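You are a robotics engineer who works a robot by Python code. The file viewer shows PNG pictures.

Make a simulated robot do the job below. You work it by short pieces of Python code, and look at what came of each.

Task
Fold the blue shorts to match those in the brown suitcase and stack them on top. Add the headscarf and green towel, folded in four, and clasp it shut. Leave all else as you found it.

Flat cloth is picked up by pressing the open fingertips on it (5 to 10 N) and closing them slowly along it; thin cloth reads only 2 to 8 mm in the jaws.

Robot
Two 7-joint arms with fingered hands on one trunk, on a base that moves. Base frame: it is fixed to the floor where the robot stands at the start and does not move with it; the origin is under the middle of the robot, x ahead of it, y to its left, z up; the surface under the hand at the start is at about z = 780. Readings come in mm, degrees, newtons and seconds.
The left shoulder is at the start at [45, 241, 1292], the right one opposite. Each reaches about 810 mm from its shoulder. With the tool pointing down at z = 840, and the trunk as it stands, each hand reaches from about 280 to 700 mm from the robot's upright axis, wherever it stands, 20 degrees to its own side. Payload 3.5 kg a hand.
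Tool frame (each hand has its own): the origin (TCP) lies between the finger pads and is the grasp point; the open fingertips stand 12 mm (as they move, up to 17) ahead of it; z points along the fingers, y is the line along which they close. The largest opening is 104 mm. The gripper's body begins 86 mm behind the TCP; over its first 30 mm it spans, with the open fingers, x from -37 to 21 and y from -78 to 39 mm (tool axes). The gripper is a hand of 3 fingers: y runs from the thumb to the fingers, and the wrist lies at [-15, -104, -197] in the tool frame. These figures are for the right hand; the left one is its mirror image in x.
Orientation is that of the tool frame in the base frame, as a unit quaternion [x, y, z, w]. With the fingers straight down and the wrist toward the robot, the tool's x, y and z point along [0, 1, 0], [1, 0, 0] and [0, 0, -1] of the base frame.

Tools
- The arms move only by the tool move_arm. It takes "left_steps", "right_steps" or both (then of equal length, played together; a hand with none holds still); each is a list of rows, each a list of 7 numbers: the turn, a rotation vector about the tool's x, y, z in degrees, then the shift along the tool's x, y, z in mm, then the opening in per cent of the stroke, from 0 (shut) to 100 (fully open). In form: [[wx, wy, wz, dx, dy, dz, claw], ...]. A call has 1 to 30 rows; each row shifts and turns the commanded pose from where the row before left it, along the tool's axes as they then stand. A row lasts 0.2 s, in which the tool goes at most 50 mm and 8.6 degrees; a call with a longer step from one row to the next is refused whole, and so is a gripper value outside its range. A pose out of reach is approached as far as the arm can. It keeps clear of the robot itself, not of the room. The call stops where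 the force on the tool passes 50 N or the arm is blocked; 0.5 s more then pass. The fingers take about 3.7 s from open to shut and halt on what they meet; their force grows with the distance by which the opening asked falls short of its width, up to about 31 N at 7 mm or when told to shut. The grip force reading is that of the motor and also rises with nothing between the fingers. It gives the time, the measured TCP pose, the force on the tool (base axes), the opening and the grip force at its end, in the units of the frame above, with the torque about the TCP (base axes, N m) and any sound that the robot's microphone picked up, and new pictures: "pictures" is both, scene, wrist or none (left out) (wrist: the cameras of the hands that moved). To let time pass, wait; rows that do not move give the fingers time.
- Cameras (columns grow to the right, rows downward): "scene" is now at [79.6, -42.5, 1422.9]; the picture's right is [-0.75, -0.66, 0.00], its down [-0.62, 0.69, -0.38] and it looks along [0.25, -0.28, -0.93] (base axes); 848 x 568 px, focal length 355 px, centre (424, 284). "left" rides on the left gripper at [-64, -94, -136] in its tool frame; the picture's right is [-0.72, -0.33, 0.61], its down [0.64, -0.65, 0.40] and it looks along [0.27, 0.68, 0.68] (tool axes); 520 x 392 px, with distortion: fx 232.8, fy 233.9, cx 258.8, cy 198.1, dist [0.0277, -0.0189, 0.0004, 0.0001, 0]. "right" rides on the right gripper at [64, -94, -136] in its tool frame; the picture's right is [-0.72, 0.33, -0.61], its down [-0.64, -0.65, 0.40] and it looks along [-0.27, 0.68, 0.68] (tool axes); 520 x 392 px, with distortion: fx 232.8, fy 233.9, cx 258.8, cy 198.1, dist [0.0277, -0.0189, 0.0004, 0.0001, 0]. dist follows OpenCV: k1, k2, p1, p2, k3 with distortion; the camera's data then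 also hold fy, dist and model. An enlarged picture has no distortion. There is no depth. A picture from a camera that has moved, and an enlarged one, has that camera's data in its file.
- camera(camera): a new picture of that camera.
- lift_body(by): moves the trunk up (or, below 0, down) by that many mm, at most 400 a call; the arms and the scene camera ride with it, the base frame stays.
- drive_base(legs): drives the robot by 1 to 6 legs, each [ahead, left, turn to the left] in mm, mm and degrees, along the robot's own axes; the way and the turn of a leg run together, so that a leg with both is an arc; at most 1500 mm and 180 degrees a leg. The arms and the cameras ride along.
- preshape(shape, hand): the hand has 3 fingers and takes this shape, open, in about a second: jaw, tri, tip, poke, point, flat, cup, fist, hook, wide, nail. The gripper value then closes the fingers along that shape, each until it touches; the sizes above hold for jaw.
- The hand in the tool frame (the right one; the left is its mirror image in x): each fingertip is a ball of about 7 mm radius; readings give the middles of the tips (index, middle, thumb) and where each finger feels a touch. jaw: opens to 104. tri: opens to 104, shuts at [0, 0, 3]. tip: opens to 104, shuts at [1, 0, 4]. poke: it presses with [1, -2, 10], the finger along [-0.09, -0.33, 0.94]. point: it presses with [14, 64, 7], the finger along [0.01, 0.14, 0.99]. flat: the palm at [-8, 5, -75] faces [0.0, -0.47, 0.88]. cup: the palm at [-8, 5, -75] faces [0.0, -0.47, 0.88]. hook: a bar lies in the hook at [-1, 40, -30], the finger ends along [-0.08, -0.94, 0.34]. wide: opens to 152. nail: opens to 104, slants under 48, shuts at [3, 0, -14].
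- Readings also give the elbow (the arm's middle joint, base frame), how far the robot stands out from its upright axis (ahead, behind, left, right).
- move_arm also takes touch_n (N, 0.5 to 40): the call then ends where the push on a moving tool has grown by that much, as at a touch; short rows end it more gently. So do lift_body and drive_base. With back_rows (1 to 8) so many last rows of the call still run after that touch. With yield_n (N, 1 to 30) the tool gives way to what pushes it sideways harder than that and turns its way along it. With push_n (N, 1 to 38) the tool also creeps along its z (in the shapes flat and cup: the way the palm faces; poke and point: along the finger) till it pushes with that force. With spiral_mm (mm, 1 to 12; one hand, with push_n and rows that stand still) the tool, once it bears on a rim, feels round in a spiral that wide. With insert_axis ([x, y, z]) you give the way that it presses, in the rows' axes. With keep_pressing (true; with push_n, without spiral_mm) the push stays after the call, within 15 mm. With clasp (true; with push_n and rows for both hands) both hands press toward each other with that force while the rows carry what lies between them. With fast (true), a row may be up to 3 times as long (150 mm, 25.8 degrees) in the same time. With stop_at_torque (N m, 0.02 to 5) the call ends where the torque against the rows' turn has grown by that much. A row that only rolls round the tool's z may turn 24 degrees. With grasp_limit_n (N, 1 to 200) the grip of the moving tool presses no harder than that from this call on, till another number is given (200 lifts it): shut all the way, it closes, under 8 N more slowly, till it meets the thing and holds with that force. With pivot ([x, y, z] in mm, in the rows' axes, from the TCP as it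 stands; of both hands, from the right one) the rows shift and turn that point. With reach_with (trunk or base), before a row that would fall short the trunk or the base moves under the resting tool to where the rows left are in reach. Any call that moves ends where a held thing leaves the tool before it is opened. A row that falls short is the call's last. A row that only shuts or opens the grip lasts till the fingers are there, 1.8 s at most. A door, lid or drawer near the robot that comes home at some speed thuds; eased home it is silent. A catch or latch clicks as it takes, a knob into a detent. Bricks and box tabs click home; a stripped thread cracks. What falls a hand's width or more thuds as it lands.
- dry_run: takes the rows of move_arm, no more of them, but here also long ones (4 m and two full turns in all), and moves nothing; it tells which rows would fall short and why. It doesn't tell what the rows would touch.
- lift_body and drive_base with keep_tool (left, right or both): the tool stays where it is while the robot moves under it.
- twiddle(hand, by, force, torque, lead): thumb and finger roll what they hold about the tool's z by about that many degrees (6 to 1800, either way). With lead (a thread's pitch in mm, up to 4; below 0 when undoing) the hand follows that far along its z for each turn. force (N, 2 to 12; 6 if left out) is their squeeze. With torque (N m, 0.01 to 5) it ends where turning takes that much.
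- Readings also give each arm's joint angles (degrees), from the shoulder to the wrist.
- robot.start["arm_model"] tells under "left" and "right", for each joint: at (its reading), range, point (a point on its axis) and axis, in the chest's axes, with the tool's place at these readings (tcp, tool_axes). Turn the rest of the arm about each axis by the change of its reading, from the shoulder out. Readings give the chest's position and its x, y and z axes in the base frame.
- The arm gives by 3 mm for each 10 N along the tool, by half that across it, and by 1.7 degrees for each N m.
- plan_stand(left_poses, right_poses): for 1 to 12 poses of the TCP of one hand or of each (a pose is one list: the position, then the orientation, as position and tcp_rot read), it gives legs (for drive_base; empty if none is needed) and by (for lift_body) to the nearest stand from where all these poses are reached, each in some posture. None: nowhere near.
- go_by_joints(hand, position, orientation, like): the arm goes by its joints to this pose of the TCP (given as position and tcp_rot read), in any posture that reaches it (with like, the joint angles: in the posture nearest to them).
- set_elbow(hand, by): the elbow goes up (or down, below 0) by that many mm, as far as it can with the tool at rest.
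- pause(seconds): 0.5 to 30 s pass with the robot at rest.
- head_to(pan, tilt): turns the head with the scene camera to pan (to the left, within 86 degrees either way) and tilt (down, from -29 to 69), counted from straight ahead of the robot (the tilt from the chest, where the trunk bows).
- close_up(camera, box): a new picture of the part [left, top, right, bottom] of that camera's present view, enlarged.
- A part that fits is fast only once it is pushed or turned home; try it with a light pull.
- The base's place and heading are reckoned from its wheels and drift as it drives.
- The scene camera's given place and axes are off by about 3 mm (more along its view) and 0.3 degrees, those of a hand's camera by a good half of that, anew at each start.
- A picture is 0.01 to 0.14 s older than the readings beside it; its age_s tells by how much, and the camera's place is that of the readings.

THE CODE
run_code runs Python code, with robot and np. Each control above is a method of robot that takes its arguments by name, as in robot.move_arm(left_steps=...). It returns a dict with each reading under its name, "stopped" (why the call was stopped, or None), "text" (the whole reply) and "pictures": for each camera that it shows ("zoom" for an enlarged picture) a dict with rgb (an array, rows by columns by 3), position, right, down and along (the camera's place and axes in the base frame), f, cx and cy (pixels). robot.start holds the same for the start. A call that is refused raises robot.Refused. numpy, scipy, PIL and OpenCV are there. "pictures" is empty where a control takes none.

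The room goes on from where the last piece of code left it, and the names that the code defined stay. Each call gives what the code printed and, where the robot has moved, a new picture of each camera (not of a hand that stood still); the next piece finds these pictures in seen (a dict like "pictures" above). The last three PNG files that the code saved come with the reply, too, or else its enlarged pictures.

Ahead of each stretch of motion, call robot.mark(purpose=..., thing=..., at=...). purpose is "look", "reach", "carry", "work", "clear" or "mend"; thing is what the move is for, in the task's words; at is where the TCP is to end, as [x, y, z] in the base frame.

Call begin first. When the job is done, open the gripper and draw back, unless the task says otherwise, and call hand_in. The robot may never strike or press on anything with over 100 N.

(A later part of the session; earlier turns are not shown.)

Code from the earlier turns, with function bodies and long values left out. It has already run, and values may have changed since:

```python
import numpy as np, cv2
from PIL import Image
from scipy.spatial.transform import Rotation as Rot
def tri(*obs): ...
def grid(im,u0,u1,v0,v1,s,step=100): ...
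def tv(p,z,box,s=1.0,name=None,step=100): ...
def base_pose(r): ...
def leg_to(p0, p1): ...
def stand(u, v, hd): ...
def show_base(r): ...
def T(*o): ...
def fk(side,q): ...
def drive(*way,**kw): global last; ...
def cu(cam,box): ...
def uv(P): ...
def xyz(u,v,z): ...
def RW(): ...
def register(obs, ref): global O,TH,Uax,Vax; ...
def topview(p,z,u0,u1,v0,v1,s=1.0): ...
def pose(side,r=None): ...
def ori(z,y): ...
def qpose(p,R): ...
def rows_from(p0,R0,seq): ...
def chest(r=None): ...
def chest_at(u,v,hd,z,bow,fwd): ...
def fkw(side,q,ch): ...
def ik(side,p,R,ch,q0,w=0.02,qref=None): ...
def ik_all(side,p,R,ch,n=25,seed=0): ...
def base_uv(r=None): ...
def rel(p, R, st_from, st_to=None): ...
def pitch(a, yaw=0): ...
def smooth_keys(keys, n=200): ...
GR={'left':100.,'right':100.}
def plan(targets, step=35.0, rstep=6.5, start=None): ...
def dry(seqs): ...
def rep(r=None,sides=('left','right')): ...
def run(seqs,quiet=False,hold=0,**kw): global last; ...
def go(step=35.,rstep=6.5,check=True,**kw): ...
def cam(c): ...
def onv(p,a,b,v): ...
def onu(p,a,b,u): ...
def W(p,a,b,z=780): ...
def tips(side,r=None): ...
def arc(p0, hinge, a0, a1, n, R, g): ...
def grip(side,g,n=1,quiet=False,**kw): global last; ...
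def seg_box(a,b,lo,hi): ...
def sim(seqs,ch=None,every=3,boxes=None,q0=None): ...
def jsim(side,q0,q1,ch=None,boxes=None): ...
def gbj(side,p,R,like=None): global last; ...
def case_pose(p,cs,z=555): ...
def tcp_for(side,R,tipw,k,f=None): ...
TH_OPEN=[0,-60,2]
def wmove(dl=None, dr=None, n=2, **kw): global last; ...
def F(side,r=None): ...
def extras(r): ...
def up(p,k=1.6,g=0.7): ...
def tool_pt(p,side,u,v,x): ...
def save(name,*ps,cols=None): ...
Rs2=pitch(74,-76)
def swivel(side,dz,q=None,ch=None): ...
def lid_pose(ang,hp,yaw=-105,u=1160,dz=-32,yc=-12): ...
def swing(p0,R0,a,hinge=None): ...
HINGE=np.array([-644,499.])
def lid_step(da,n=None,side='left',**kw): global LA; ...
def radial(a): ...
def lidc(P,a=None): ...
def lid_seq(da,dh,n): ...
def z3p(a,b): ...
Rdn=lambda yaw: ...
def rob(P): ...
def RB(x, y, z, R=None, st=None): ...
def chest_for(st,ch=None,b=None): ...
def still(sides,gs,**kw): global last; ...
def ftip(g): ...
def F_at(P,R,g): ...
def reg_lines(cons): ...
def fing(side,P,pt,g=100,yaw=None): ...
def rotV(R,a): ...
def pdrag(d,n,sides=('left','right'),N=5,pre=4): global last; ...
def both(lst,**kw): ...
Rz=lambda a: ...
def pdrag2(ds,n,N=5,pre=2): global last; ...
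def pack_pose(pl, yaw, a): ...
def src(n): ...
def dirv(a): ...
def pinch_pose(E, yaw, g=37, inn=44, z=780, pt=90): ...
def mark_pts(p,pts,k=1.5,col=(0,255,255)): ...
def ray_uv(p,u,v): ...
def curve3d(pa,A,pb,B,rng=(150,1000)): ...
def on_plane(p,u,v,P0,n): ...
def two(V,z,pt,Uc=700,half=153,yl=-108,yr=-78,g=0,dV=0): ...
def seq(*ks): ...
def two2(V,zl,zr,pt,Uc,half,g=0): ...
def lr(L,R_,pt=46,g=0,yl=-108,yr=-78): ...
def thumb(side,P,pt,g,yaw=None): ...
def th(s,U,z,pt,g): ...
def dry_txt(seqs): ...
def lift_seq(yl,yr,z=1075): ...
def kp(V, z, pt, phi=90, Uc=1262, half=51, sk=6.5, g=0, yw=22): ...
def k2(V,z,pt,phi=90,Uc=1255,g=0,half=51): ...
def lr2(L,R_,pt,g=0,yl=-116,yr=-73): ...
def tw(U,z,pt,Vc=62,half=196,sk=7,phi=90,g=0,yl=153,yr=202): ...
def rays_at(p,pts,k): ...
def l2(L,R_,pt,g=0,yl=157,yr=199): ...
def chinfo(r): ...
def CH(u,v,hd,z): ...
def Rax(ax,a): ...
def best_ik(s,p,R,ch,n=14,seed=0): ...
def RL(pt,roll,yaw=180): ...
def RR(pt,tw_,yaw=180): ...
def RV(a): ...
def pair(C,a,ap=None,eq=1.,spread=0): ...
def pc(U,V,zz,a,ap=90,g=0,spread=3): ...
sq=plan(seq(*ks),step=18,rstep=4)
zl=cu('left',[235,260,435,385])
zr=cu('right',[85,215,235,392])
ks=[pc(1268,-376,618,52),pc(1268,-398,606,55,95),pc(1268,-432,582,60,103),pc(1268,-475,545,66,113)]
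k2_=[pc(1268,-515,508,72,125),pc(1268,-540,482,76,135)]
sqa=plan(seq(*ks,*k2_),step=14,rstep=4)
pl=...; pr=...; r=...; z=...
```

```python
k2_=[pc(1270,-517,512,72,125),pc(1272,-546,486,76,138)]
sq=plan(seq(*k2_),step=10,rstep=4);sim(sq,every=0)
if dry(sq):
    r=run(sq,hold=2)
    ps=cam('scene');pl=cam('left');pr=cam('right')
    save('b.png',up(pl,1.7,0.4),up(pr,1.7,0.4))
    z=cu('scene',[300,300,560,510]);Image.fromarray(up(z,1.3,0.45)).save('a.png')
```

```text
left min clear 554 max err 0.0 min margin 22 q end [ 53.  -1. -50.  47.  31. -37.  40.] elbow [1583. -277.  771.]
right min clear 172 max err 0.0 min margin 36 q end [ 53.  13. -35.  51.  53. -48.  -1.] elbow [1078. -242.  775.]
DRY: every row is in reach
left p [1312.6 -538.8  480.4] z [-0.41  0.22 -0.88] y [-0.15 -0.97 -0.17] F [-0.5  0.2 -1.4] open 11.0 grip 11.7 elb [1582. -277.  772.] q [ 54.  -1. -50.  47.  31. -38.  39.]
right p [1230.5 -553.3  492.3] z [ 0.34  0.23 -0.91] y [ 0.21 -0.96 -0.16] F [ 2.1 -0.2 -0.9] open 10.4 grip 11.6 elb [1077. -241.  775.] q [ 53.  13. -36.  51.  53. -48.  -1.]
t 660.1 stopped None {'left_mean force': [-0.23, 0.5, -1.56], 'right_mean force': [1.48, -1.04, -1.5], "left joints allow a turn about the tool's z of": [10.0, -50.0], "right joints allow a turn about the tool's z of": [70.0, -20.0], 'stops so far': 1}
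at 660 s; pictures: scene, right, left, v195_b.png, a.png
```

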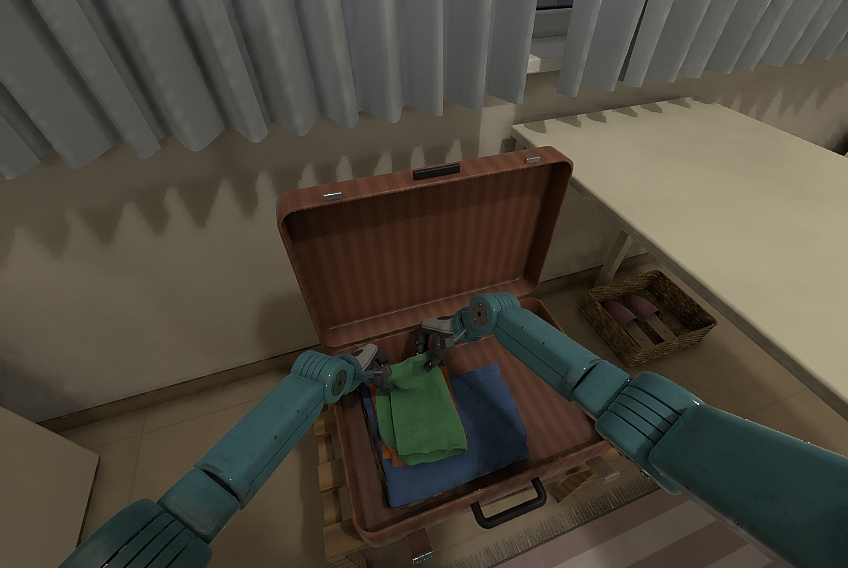

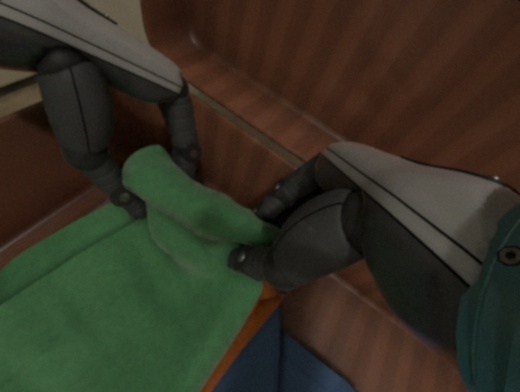

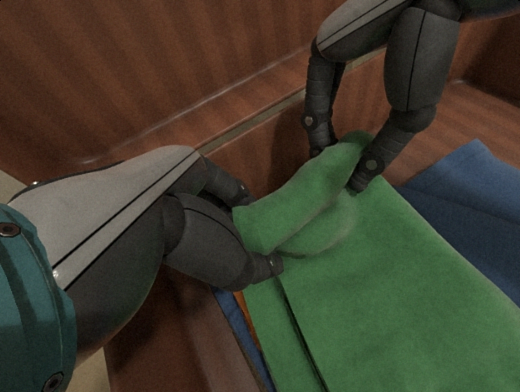

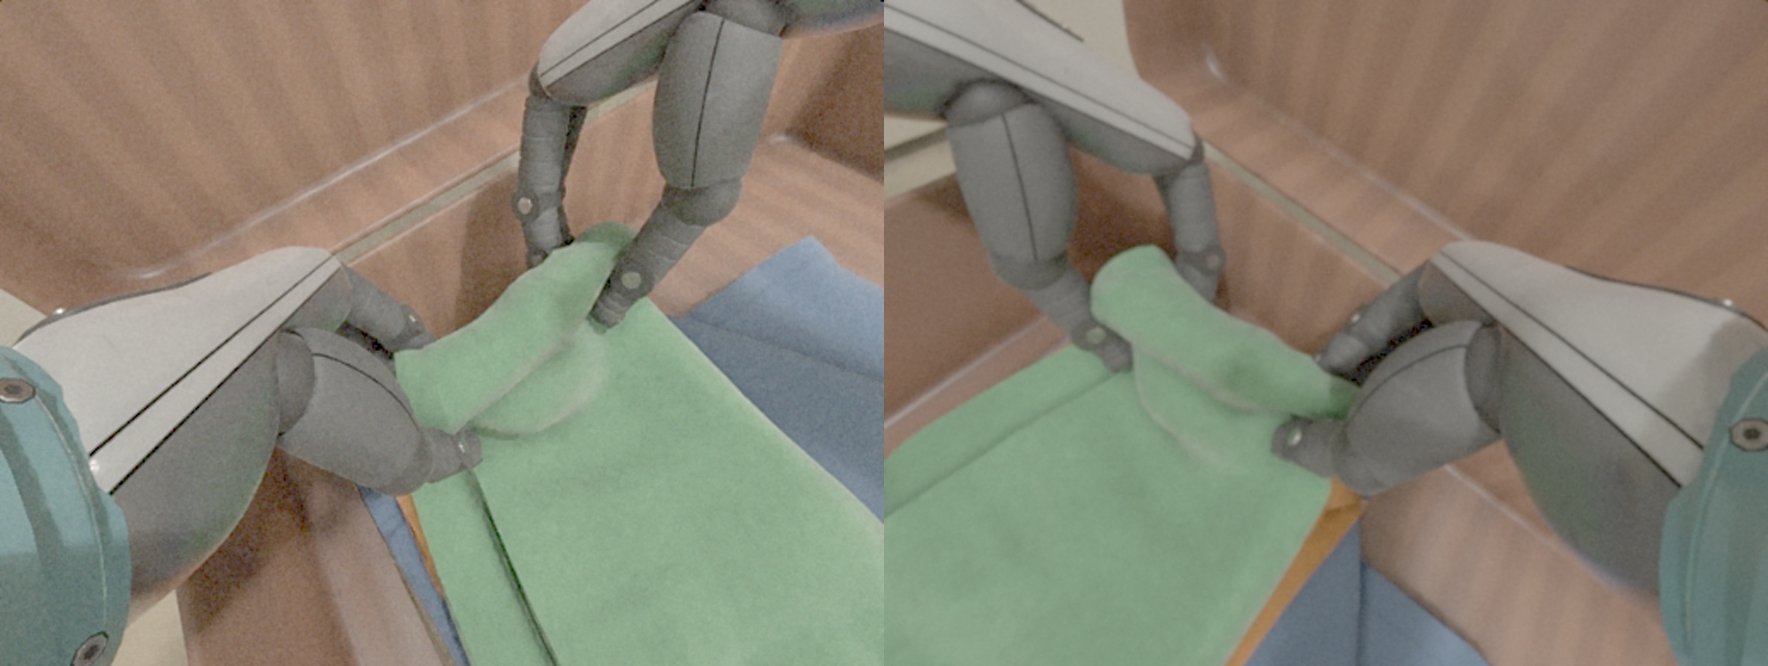

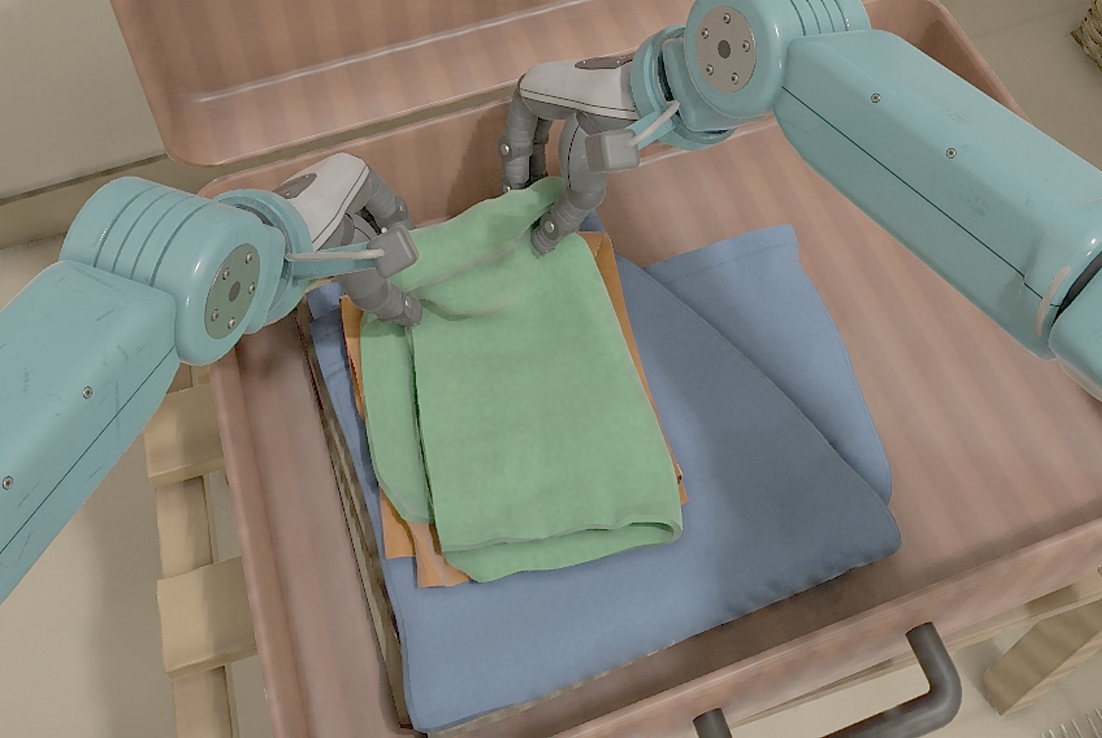

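```python
robot.mark(purpose='clear',thing='green towel',at=list(xyz(1272,-520,600)))
k3=[pc(1272,-551,487,76,138,g=18),pc(1272,-558,491,76,138,g=32),pc(1272,-562,502,76,138,g=42),pc(1272,-560,530,74,138,g=46,spread=20),pc(1272,-535,590,66,130,g=46,spread=90)]
sq=plan(seq(*k3[:3]),step=2.5);st={s:k3[2][s][:2] for s in sq}
g0=dict(GR);GR.update(left=42,right=42);sqb=plan(seq(*k3[3:]),start=st,step=14);GR.update(g0)
sq={s:sq[s]+sqb[s] for s in sq};print(len(sq['left']),[round(a[2]) for a in sq['left']])
if dry(sq):
    r=run(sq,hold=1)
    ps=cam('scene');pl=cam('left');pr=cam('right')
    save('b.png',up(pl,1.7,0.4),up(pr,1.7,0.4))
    z=cu('scene',[320,320,540,510]);Image.fromarray(up(z,1.3,0.45)).save('a.png')
```

```text
19 [8, 15, 21, 25, 28, 32, 34, 36, 38, 40, 42, 44, 46, 46, 46, 46, 46, 46, 46]
DRY: every row is in reach
left p [1356.9 -527.9  582.9] z [-0.41  0.07 -0.91] y [-0.15 -0.99 -0.01] F [ 1.   0.  -0.9] open 45.2 grip 0.0 elb [1671. -247.  753.] q [ 46.  15. -48.  88.  19. -54.  52.]
right p [1186.7 -542.3  597. ] z [ 0.35  0.08 -0.94] y [ 0.21 -0.98 -0.  ] F [ 0.1 -0.8 -1.4] open 46.4 grip 0.0 elb [1003. -191.  775.] q [ 45.  28. -30.  85.  50. -56.  11.]
t 664.6 stopped None {"left joints allow a turn about the tool's z of": [40.0, -110.0], "right joints allow a turn about the tool's z of": [130.0, -70.0], 'stops so far': 1}
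at 665 s; pictures: scene, right, left, v196_b.png, a.png
```

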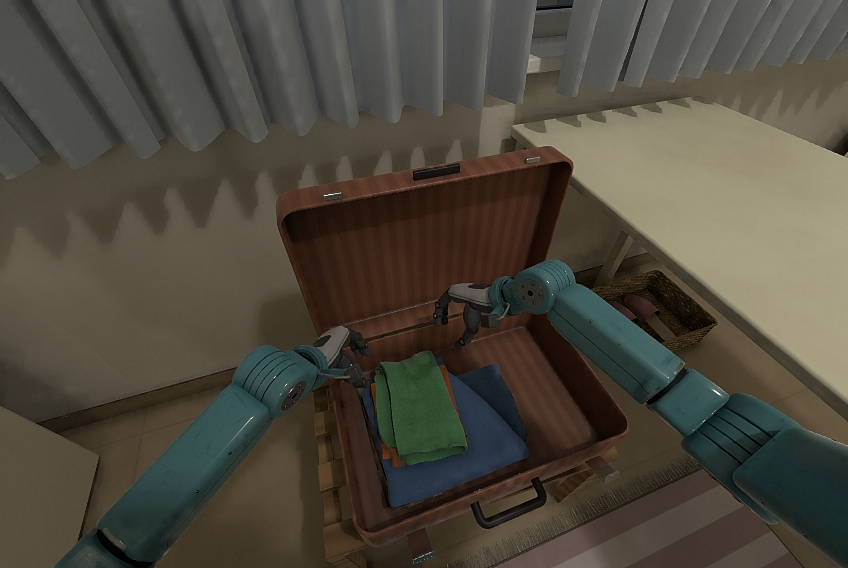

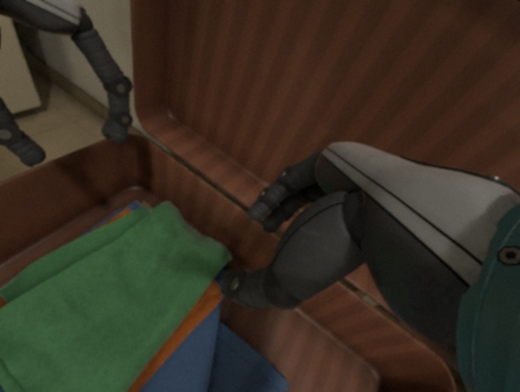

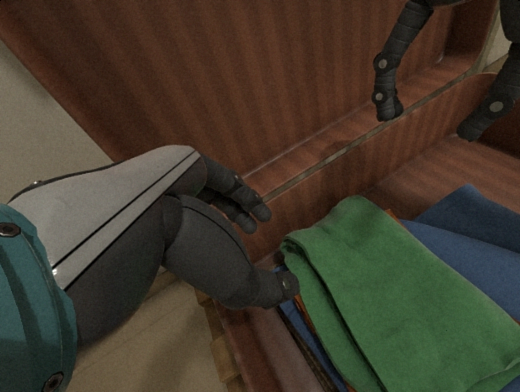

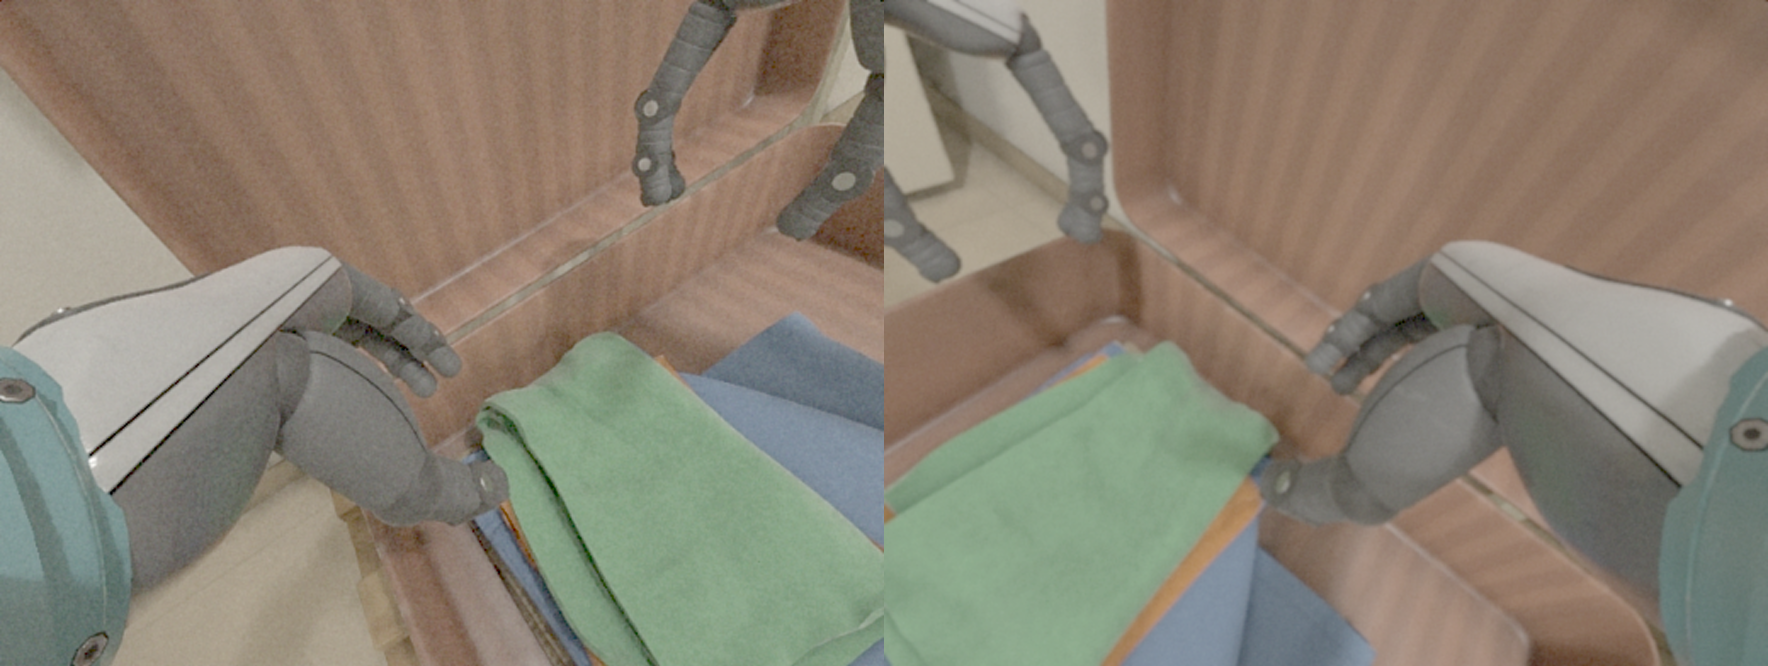

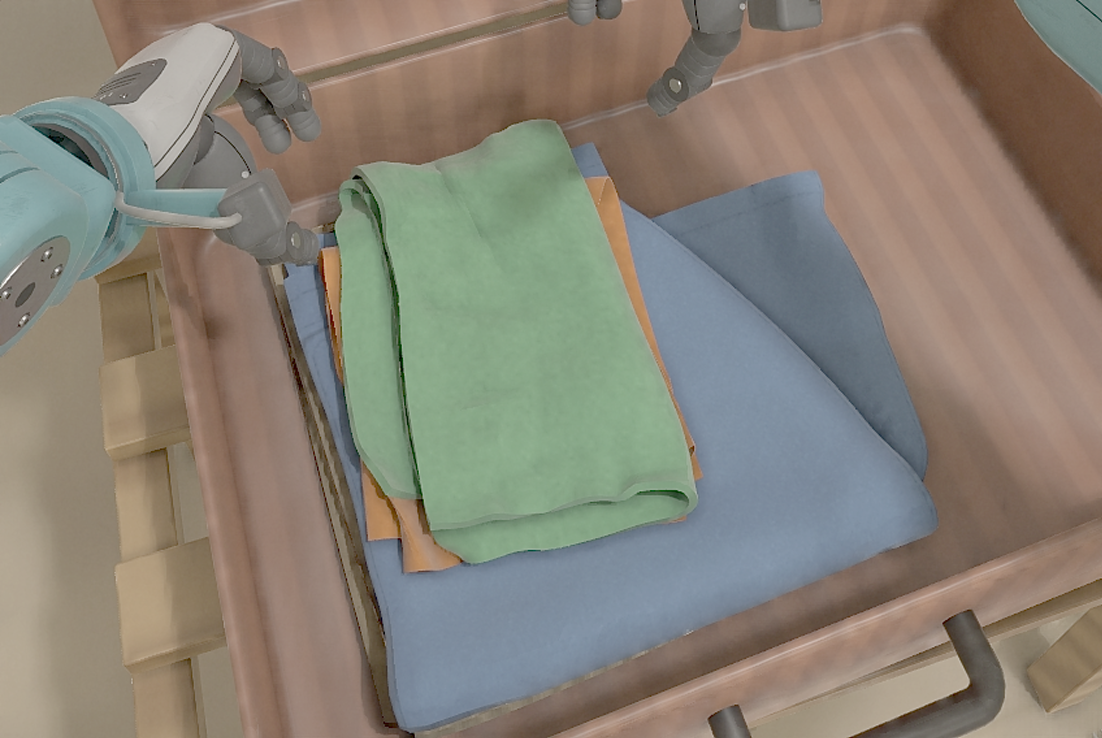

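```python
im=tv(z,465,(1030,1450,-660,-290),2.6,None,step=50);Image.fromarray(up(im,1,0.5)).save('tv.png')
z2=cu('scene',[365,410,485,490]);Image.fromarray(up(z2,1.3,0.45)).save('a.png')
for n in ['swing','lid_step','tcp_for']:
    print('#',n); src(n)
print(HINGE)
```

```text
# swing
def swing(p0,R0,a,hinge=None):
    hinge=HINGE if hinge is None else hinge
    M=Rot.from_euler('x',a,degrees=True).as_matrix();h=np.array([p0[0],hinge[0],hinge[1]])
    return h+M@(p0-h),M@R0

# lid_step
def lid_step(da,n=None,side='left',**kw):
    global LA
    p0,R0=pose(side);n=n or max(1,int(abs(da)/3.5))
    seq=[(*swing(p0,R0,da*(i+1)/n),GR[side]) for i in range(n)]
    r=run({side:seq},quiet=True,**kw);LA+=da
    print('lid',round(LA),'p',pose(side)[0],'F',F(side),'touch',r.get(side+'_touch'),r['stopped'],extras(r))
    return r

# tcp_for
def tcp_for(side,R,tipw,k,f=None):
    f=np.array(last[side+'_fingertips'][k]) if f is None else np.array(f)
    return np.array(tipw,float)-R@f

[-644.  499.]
at 665 s; pictures: tv.png, a.png
```

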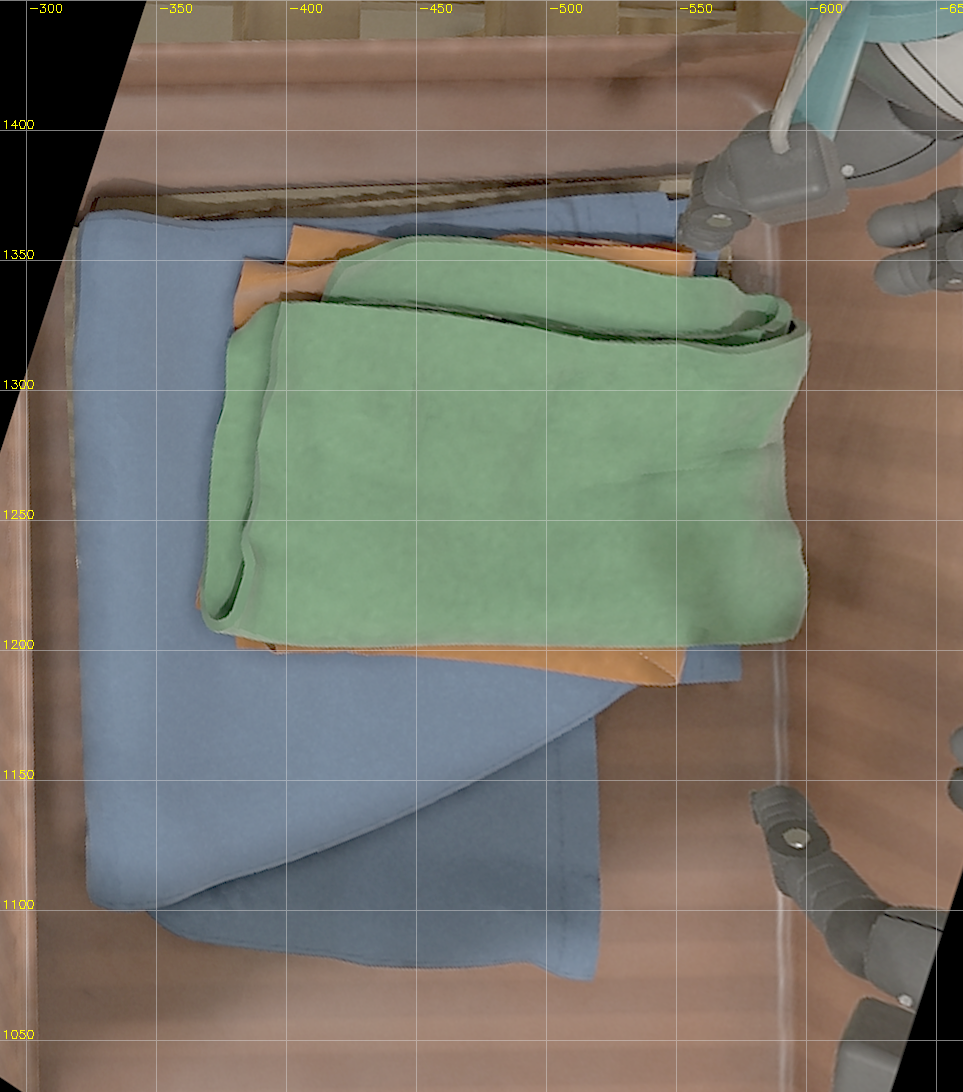

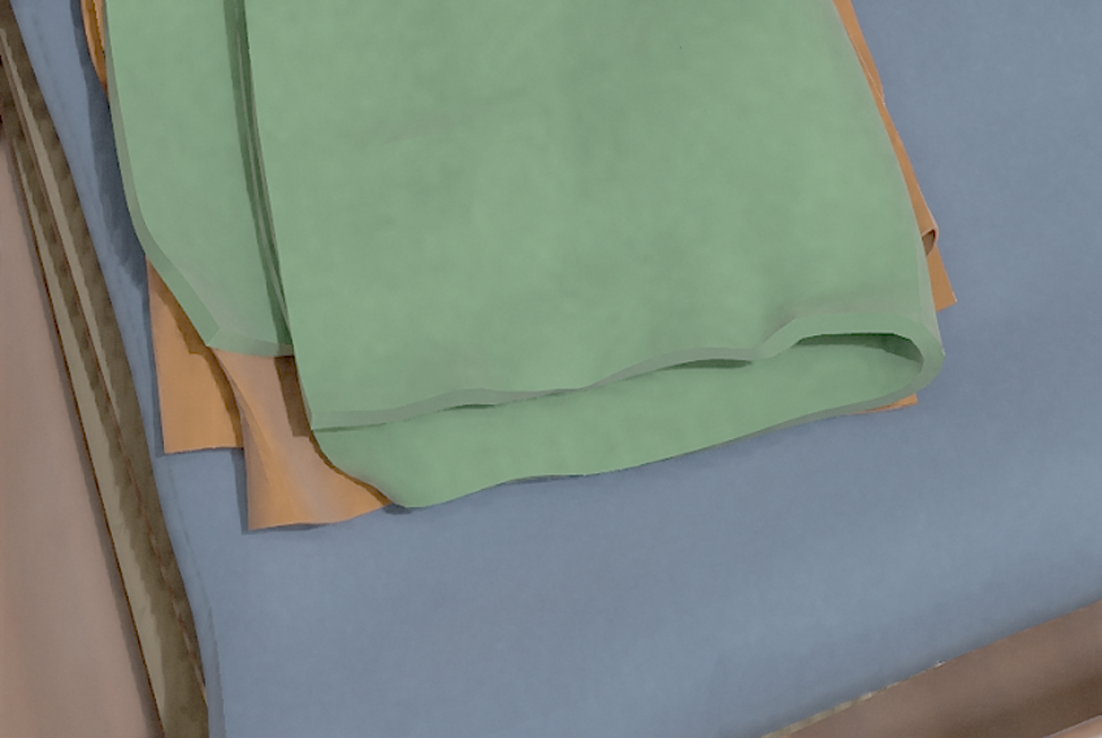

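```python
import linecache
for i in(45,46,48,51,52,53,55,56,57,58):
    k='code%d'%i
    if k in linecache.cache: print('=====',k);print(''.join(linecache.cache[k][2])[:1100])
print(TH_OPEN,Rs2.round(2))
zt=cu('scene',[395,145,480,200]);Image.fromarray(up(zt,1.3,0.45)).save('a.png')
zw=cu('scene',[265,130,590,365]);Image.fromarray(up(zw,1.5,0.5)).save('b.png')
```

```text
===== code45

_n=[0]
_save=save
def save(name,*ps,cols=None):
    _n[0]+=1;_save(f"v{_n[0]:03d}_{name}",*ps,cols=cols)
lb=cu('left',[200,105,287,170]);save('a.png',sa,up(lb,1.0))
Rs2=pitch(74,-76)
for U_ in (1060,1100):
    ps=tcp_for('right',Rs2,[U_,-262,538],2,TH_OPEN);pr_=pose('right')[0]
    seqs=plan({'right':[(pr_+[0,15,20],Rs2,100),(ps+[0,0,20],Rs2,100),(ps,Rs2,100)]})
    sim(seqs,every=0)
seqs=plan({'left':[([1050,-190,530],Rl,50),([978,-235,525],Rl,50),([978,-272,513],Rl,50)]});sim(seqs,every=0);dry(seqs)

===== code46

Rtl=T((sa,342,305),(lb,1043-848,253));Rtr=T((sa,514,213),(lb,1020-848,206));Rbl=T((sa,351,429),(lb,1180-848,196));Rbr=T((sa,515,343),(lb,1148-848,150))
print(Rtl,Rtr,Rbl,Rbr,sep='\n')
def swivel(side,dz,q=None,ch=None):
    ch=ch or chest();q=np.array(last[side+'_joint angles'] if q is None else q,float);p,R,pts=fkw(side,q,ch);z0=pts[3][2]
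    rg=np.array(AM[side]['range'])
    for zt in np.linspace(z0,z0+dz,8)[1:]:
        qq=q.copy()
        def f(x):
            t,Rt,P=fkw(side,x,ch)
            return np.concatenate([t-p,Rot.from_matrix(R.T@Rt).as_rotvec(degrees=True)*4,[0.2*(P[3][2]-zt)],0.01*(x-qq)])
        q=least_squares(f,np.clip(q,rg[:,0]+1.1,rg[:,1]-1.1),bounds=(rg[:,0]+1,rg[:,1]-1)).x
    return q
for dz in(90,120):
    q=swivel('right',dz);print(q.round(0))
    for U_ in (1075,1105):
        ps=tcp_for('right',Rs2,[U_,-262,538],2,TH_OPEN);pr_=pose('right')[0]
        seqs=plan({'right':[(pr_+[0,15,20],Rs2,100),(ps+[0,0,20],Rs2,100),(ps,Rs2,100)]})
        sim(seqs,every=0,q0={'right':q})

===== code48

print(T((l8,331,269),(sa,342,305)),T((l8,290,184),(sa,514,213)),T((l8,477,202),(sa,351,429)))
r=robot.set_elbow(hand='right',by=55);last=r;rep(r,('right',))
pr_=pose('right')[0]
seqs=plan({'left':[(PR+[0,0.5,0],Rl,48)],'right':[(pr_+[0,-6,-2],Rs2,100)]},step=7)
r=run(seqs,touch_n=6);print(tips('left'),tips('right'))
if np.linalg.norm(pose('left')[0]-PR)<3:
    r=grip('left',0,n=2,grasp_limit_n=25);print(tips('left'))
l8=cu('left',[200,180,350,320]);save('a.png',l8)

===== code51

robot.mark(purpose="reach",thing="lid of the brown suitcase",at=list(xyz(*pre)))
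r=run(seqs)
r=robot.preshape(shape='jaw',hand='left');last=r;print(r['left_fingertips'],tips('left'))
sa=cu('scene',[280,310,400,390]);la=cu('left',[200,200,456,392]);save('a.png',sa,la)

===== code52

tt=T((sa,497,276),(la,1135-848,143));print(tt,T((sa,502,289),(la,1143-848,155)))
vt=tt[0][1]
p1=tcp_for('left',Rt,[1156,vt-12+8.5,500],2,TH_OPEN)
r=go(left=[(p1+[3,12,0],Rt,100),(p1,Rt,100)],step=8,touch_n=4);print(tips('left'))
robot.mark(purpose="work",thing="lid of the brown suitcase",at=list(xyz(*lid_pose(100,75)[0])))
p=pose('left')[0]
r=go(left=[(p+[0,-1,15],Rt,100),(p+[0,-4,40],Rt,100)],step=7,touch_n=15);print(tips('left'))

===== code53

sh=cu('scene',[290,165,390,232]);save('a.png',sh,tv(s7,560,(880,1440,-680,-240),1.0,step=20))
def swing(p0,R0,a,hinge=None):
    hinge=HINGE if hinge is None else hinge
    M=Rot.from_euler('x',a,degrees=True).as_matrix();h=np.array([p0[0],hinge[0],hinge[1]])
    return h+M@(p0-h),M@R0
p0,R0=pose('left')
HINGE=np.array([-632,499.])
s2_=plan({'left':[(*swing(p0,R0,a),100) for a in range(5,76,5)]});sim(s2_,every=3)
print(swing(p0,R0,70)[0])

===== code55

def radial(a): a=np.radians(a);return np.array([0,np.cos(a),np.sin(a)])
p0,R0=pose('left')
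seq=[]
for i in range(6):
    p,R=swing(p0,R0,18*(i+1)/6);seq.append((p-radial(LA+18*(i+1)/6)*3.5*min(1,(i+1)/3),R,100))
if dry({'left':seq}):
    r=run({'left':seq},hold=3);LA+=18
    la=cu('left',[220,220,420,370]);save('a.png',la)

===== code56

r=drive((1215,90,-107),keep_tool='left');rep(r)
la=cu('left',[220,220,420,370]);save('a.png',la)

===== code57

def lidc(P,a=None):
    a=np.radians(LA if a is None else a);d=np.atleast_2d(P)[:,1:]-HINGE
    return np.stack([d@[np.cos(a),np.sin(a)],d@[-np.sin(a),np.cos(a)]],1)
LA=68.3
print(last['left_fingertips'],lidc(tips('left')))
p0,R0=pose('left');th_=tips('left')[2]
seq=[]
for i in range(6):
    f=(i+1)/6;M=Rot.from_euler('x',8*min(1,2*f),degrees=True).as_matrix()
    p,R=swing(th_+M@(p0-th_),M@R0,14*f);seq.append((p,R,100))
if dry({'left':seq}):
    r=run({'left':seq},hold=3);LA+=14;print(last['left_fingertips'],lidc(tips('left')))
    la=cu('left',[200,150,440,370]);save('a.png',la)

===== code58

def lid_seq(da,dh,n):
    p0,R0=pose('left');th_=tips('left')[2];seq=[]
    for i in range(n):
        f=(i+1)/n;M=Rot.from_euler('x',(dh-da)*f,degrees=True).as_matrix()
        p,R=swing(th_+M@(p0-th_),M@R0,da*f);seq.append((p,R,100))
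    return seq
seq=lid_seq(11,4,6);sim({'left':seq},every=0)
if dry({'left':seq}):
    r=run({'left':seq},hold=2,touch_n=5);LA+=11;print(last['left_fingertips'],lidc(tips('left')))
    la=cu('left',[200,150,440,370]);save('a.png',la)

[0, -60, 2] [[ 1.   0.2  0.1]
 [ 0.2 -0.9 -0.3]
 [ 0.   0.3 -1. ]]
at 665 s; pictures: a.png, b.png
```

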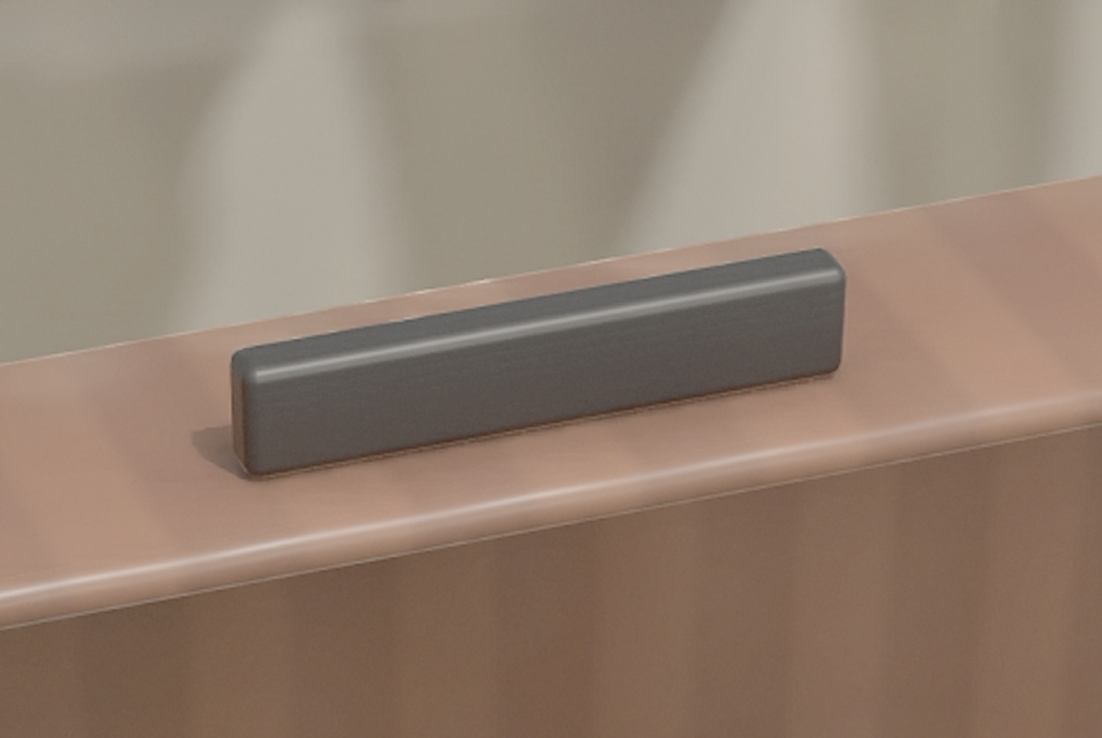

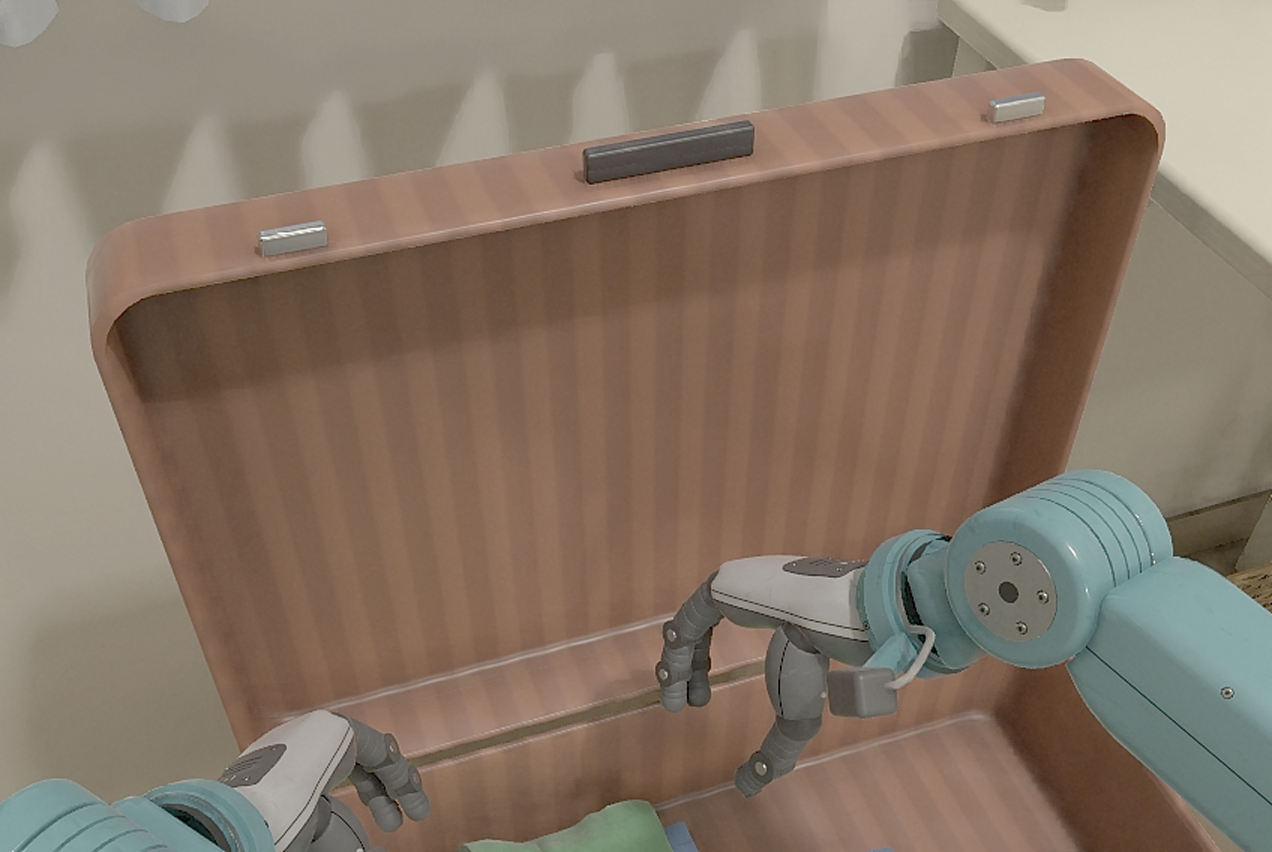

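```python
b=base_uv();print(b,chest()[0])
for V_ in(-660,-675,-690): print(V_,on_plane(zt,248/1.3,472/1.3,[0,V_,0],np.array([0,1.,0])).round(0),on_plane(zt,842/1.3,370/1.3,[0,V_,0],np.array([0,1.,0])).round(0),on_plane(zt,250/1.3,378/1.3,[0,V_,0],np.array([0,1.,0])).round(0))
HINGE=np.array([-648,499.])
def lidpose(a,off=10,U=1170,rad=362,tan=20,yaw=-90,g=0):
    ar=np.radians(a);P=np.array([U,HINGE[0]+rad*np.cos(ar)-tan*np.sin(ar),HINGE[1]+rad*np.sin(ar)+tan*np.cos(ar)])
    return P,Rot.from_euler('x',a,degrees=True).as_matrix()@pitch(off,yaw),g
print(lidpose(93)[0],lidpose(93)[1][:,2])
for zc in(985,955):
    ch_=CH(b[0],b[1],b[2],zc);print(zc,ch_[0].round(0))
    sim({'right':[lidpose(a,12,yaw=-84) for a in(93,80,65,50,35,20,10,0)]},ch=ch_,every=1,q0={'right':[80,10,-35,50,50,-60,10]})
```

```text
[1386.4   61.3  -94. ] [1384.2  -58.2 1016.2]
-660 [1217. -660.  866.] [1139. -660.  866.] [1216. -660.  879.]
-675 [1212. -675.  857.] [1132. -675.  857.] [1212. -675.  870.]
-690 [1208. -690.  848.] [1125. -690.  848.] [1207. -690.  861.]
[1170.  -686.9  859.5] [ 0.   0.2 -1. ]
985 [1377.  -77.  985.]
right 0 q [107.   9. -40.  39.  46. -92.  16.] err 0.0 elbow [1088. -378.  977.] clear 315
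right 1 q [  87.   25.  -35.   95.   44. -101.   35.] err 0.0 elbow [1004. -334.  880.] clear 189
right 2 q [ 66.  37. -29. 132.  35. -98.  47.] err 0.0 elbow [ 953. -259.  817.] clear 116
right 3 q [102.  67. -97. 143.  14. -63.  89.] err 55.0 elbow [ 859. -199.  950.] clear 170
right 4 q [  77.   60. -131.  143.  -65.  -92.  113.] err 32.5 elbow [ 876. -190.  868.] clear 94
right 5 q [  61.   50. -134.  125.  -85. -107.  117.] err 0.0 elbow [ 910. -180.  803.] clear 71
right 6 q [  48.   41. -128.   99.  -91. -114.  127.] err 0.0 elbow [ 950. -160.  753.] clear 107
right 7 q [  30.   30. -108.   65. -101. -114.  143.] err 0.0 elbow [1005. -103.  705.] clear 162
right min clear 71 max err 55.0 min margin 1 q end [  30.   30. -108.   65. -101. -114.  143.] elbow [1005. -103.  705.]
955 [1376.  -91.  955.]
right 0 q [111.  10. -39.  44.  46. -97.  18.] err 0.0 elbow [1080. -390.  953.] clear 293
right 1 q [  92.   25.  -33.   96.   46. -106.   36.] err 0.0 elbow [1003. -352.  863.] clear 181
right 2 q [  73.   36.  -27.  134.   39. -105.   48.] err 0.0 elbow [ 956. -288.  800.] clear 115
right 3 q [ 123.   67. -102.  143.   34.  -62.   85.] err 70.8 elbow [ 858. -214.  961.] clear 182
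right 4 q [  85.   57. -140.  143.  -71.  -99.  115.] err 57.9 elbow [ 882. -220.  840.] clear 71
right 5 q [  69.   50. -142.  132.  -87. -112.  112.] err 0.0 elbow [ 908. -207.  781.] clear 65
right 6 q [  52.   44. -130.  108.  -96. -114.  121.] err 0.0 elbow [ 934. -169.  733.] clear 91
right 7 q [  34.   36. -110.   77. -104. -114.  135.] err 0.0 elbow [ 979. -115.  688.] clear 136
right min clear 65 max err 70.8 min margin 1 q end [  34.   36. -110.   77. -104. -114.  135.] elbow [ 979. -115.  688.]
at 665 s; pictures: none, as the robot has not moved
```

```python
for zc in(975,950):
  for off in(14,):
    ch_=CH(b[0],b[1],b[2],zc);print('chest',zc,'off',off)
    q=sim({'right':[lidpose(a,off,yaw=-84) for a in(93,85,77,70)]},ch=ch_,every=1,q0={'right':[80,10,-35,50,50,-60,10]})
    for st_ in((1400,215,-94),(1400,245,-94)):
        print(st_);ch_=CH(*st_,zc)
        sim({'right':[lidpose(a,off,yaw=-84) for a in(70,60,50,40,30,20,10,0)]},ch=ch_,every=1,q0=q)
```

```text
chest 975 off 14
right 0 q [111.   7. -40.  34.  46. -93.  14.] err 0.0 elbow [1096. -384.  981.] clear 323
right 1 q [  96.   20.  -37.   76.   46. -102.   29.] err 0.0 elbow [1030. -361.  907.] clear 226
right 2 q [  86.   27.  -33.  102.   45. -104.   38.] err 0.0 elbow [ 994. -331.  865.] clear 173
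right 3 q [  77.   33.  -31.  120.   42. -103.   44.] err 0.0 elbow [ 969. -300.  835.] clear 138
right min clear 138 max err 0.0 min margin 11 q end [  77.   33.  -31.  120.   42. -103.   44.] elbow [ 969. -300.  835.]
(1400, 215, -94)
right 0 q [ 91.  21. -36.  76.  38. -84.  25.] err 0.0 elbow [1038. -199.  884.] clear 221
right 1 q [ 75.  30. -33. 104.  32. -82.  35.] err 0.0 elbow [ 995. -146.  822.] clear 158
right 2 q [ 57.  37. -30. 123.  20. -73.  41.] err 0.0 elbow [967. -77. 775.] clear 124
right 3 q [ 35.  40. -27. 133.  -0. -58.  48.] err 0.0 elbow [959.   9. 739.] clear 116
right 4 q [ 11.  32. -20. 131. -25. -35.  52.] err 0.0 elbow [998. 108. 707.] clear 155
right 5 q [  7.  39. -32. 119. -85. -34. 110.] err 0.0 elbow [974. 127. 726.] clear 131
right 6 q [  13.   38.  -47.   97. -114.  -54.  140.] err 0.0 elbow [980. 104. 718.] clear 137
right 7 q [  22.   27.  -56.   64. -128.  -76.  157.] err 0.0 elbow [1033.   67.  687.] clear 190
right min clear 116 max err 0.0 min margin 11 q end [  22.   27.  -56.   64. -128.  -76.  157.] elbow [1033.   67.  687.]
(1400, 245, -94)
right 0 q [ 95.  17. -37.  63.  38. -79.  21.] err 0.0 elbow [1058. -181.  902.] clear 247
right 1 q [ 78.  27. -34.  96.  32. -78.  31.] err 0.0 elbow [1008. -130.  830.] clear 173
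right 2 q [ 60.  34. -31. 116.  20. -71.  39.] err 0.0 elbow [979. -65. 778.] clear 136
right 3 q [ 39.  37. -28. 127.   2. -57.  45.] err 0.0 elbow [971.  17. 737.] clear 128
right 4 q [ 17.  30. -20. 126. -21. -34.  48.] err 0.0 elbow [1005.  110.  701.] clear 162
right 5 q [ 10.  34. -29. 115. -82. -28. 107.] err 0.0 elbow [992. 142. 711.] clear 149
right 6 q [  17.   36.  -47.   94. -113.  -51.  141.] err 0.0 elbow [988. 115. 711.] clear 145
right 7 q [  26.   25.  -56.   60. -128.  -74.  159.] err 0.0 elbow [1041.   76.  685.] clear 198
right min clear 128 max err 0.0 min margin 13 q end [  26.   25.  -56.   60. -128.  -74.  159.] elbow [1041.   76.  685.]
chest 950 off 14
right 0 q [114.   8. -40.  39.  47. -98.  16.] err 0.0 elbow [1088. -393.  961.] clear 304
right 1 q [ 101.   20.  -36.   78.   47. -106.   30.] err 0.0 elbow [1028. -374.  893.] clear 217
right 2 q [  91.   27.  -32.  103.   47. -108.   39.] err 0.0 elbow [ 995. -348.  851.] clear 168
right 3 q [  83.   32.  -29.  121.   45. -108.   45.] err 0.0 elbow [ 972. -320.  822.] clear 135
right min clear 135 max err 0.0 min margin 7 q end [  83.   32.  -29.  121.   45. -108.   45.] elbow [ 972. -320.  822.]
(1400, 215, -94)
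right 0 q [ 95.  21. -35.  78.  39. -88.  26.] err 0.0 elbow [1035. -212.  868.] clear 211
right 1 q [ 80.  30. -32. 107.  34. -86.  35.] err 0.0 elbow [ 992. -163.  806.] clear 152
right 2 q [ 62.  38. -29. 127.  22. -78.  42.] err 0.0 elbow [963. -96. 759.] clear 120
right 3 q [ 39.  42. -26. 138.   3. -64.  48.] err 0.0 elbow [951. -10. 722.] clear 108
right 4 q [ 14.  36. -20. 137. -24. -40.  54.] err 0.0 elbow [979.  92. 692.] clear 136
right 5 q [  3.  37. -25. 125. -79. -29. 101.] err 0.0 elbow [983. 139. 700.] clear 140
right 6 q [  11.   40.  -43.  105. -113.  -51.  136.] err 0.0 elbow [973. 112. 700.] clear 130
right 7 q [  19.   31.  -52.   75. -129.  -72.  153.] err 0.0 elbow [1015.   79.  670.] clear 172
right min clear 108 max err 0.0 min margin 6 q end [  19.   31.  -52.   75. -129.  -72.  153.] elbow [1015.   79.  670.]
(1400, 245, -94)
right 0 q [ 99.  18. -36.  67.  39. -83.  22.] err 0.0 elbow [1053. -193.  885.] clear 235
right 1 q [ 82.  28. -33.  99.  33. -82.  32.] err 0.0 elbow [1005. -146.  815.] clear 165
right 2 q [ 65.  35. -30. 119.  23. -75.  39.] err 0.0 elbow [974. -82. 762.] clear 131
right 3 q [ 44.  39. -27. 131.   5. -62.  45.] err 0.0 elbow [962.  -1. 720.] clear 119
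right 4 q [ 20.  34. -21. 132. -19. -40.  50.] err 0.0 elbow [987.  95. 685.] clear 144
right 5 q [  2.  12.  -8. 122. -33.  -5.  43.] err 0.0 elbow [1093.  182.  658.] clear 250
right 6 q [  0.  -2.   3. 102. -28.  29.  28.] err 0.0 elbow [1166.  188.  656.] clear 289
right 7 q [ 10.  -5.   8.  72. -22.  59.  17.] err 0.0 elbow [1174.  139.  644.] clear 289
right min clear 119 max err 0.0 min margin 12 q end [ 10.  -5.   8.  72. -22.  59.  17.] elbow [1174.  139.  644.]
at 665 s; pictures: none, as the robot has not moved
```

```python
robot.mark(purpose='reach',thing='lid of the brown suitcase',at=list(xyz(*lidpose(93)[0])))
Pg,Rg,_=lidpose(93,12,yaw=-86)
keys={'right':[((1180,-545,700),pitch(88,-82),42),((1172,-560,860),pitch(88,-84),36),((1170,-610,935),pitch(95,-86),32),(Pg+[0,12,62],Rg,32)],
      'left':[((1400,-490,640),pitch(78,-104),40),((1470,-400,680),pitch(62,-106),30),((1500,-340,690),pitch(52,-108),20),((1510,-310,690),pitch(45,-110),15)]}
sq=plan(keys,step=30,rstep=6);qe=sim(sq,every=4)
sim({'right':[lidpose(a,12,yaw=-86) for a in(93,85,77,70)]},every=1,q0=qe)
dry(sq)
```

```text
right 0 q [ 45.  29. -31.  91.  44. -60.  17.] err 0.0 elbow [1000. -192.  778.] clear 157
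right 4 q [ 53.  29. -35. 107.  26. -81.  28.] err 0.0 elbow [1001. -223.  797.] clear 159
right 8 q [ 67.  27. -31. 108.  34. -97.  29.] err 0.0 elbow [1005. -273.  844.] clear 174
right 12 q [  89.   19.  -31.   86.   39. -107.   24.] err 0.0 elbow [1039. -334.  933.] clear 249
right 15 q [112.   3. -34.  25.  38. -91.   9.] err 0.0 elbow [1122. -360. 1049.] clear 378
right min clear 155 max err 0.0 min margin 8 q end [112.   3. -34.  25.  38. -91.   9.] elbow [1122. -360. 1049.]
left 0 q [ 45.  16. -49.  94.  13. -59.  54.] err 0.0 elbow [1677. -243.  752.] clear 600
left 4 q [ 43.  21. -56. 113.  -6. -76.  52.] err 0.0 elbow [1698. -232.  751.] clear 599
left 8 q [ 29.  35. -58. 133. -23. -72.  59.] err 0.0 elbow [1772. -167.  756.] clear 657
left 12 q [ 11.  50. -61. 143. -54. -62.  76.] err 0.0 elbow [1839.  -94.  797.] clear 710
left 15 q [  2.  57. -66. 139. -82. -60.  96.] err 0.0 elbow [1864.  -68.  828.] clear 735
left min clear 597 max err 0.0 min margin 1 q end [  2.  57. -66. 139. -82. -60.  96.] elbow [1864.  -68.  828.]
right 0 q [107.   2. -34.  22.  37. -84.   7.] err 0.0 elbow [1126. -363. 1022.] clear 372
right 1 q [ 86.  16. -32.  73.  36. -97.  23.] err 0.0 elbow [1055. -336.  919.] clear 253
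right 2 q [  75.   23.  -29.   99.   34. -100.   31.] err 0.0 elbow [1021. -300.  870.] clear 200
right 3 q [ 64.  28. -27. 117.  31. -99.  35.] err 0.0 elbow [ 999. -262.  836.] clear 165
right min clear 165 max err 0.0 min margin 15 q end [ 64.  28. -27. 117.  31. -99.  35.] elbow [ 999. -262.  836.]
DRY: every row is in reach
at 665 s; pictures: scene
```

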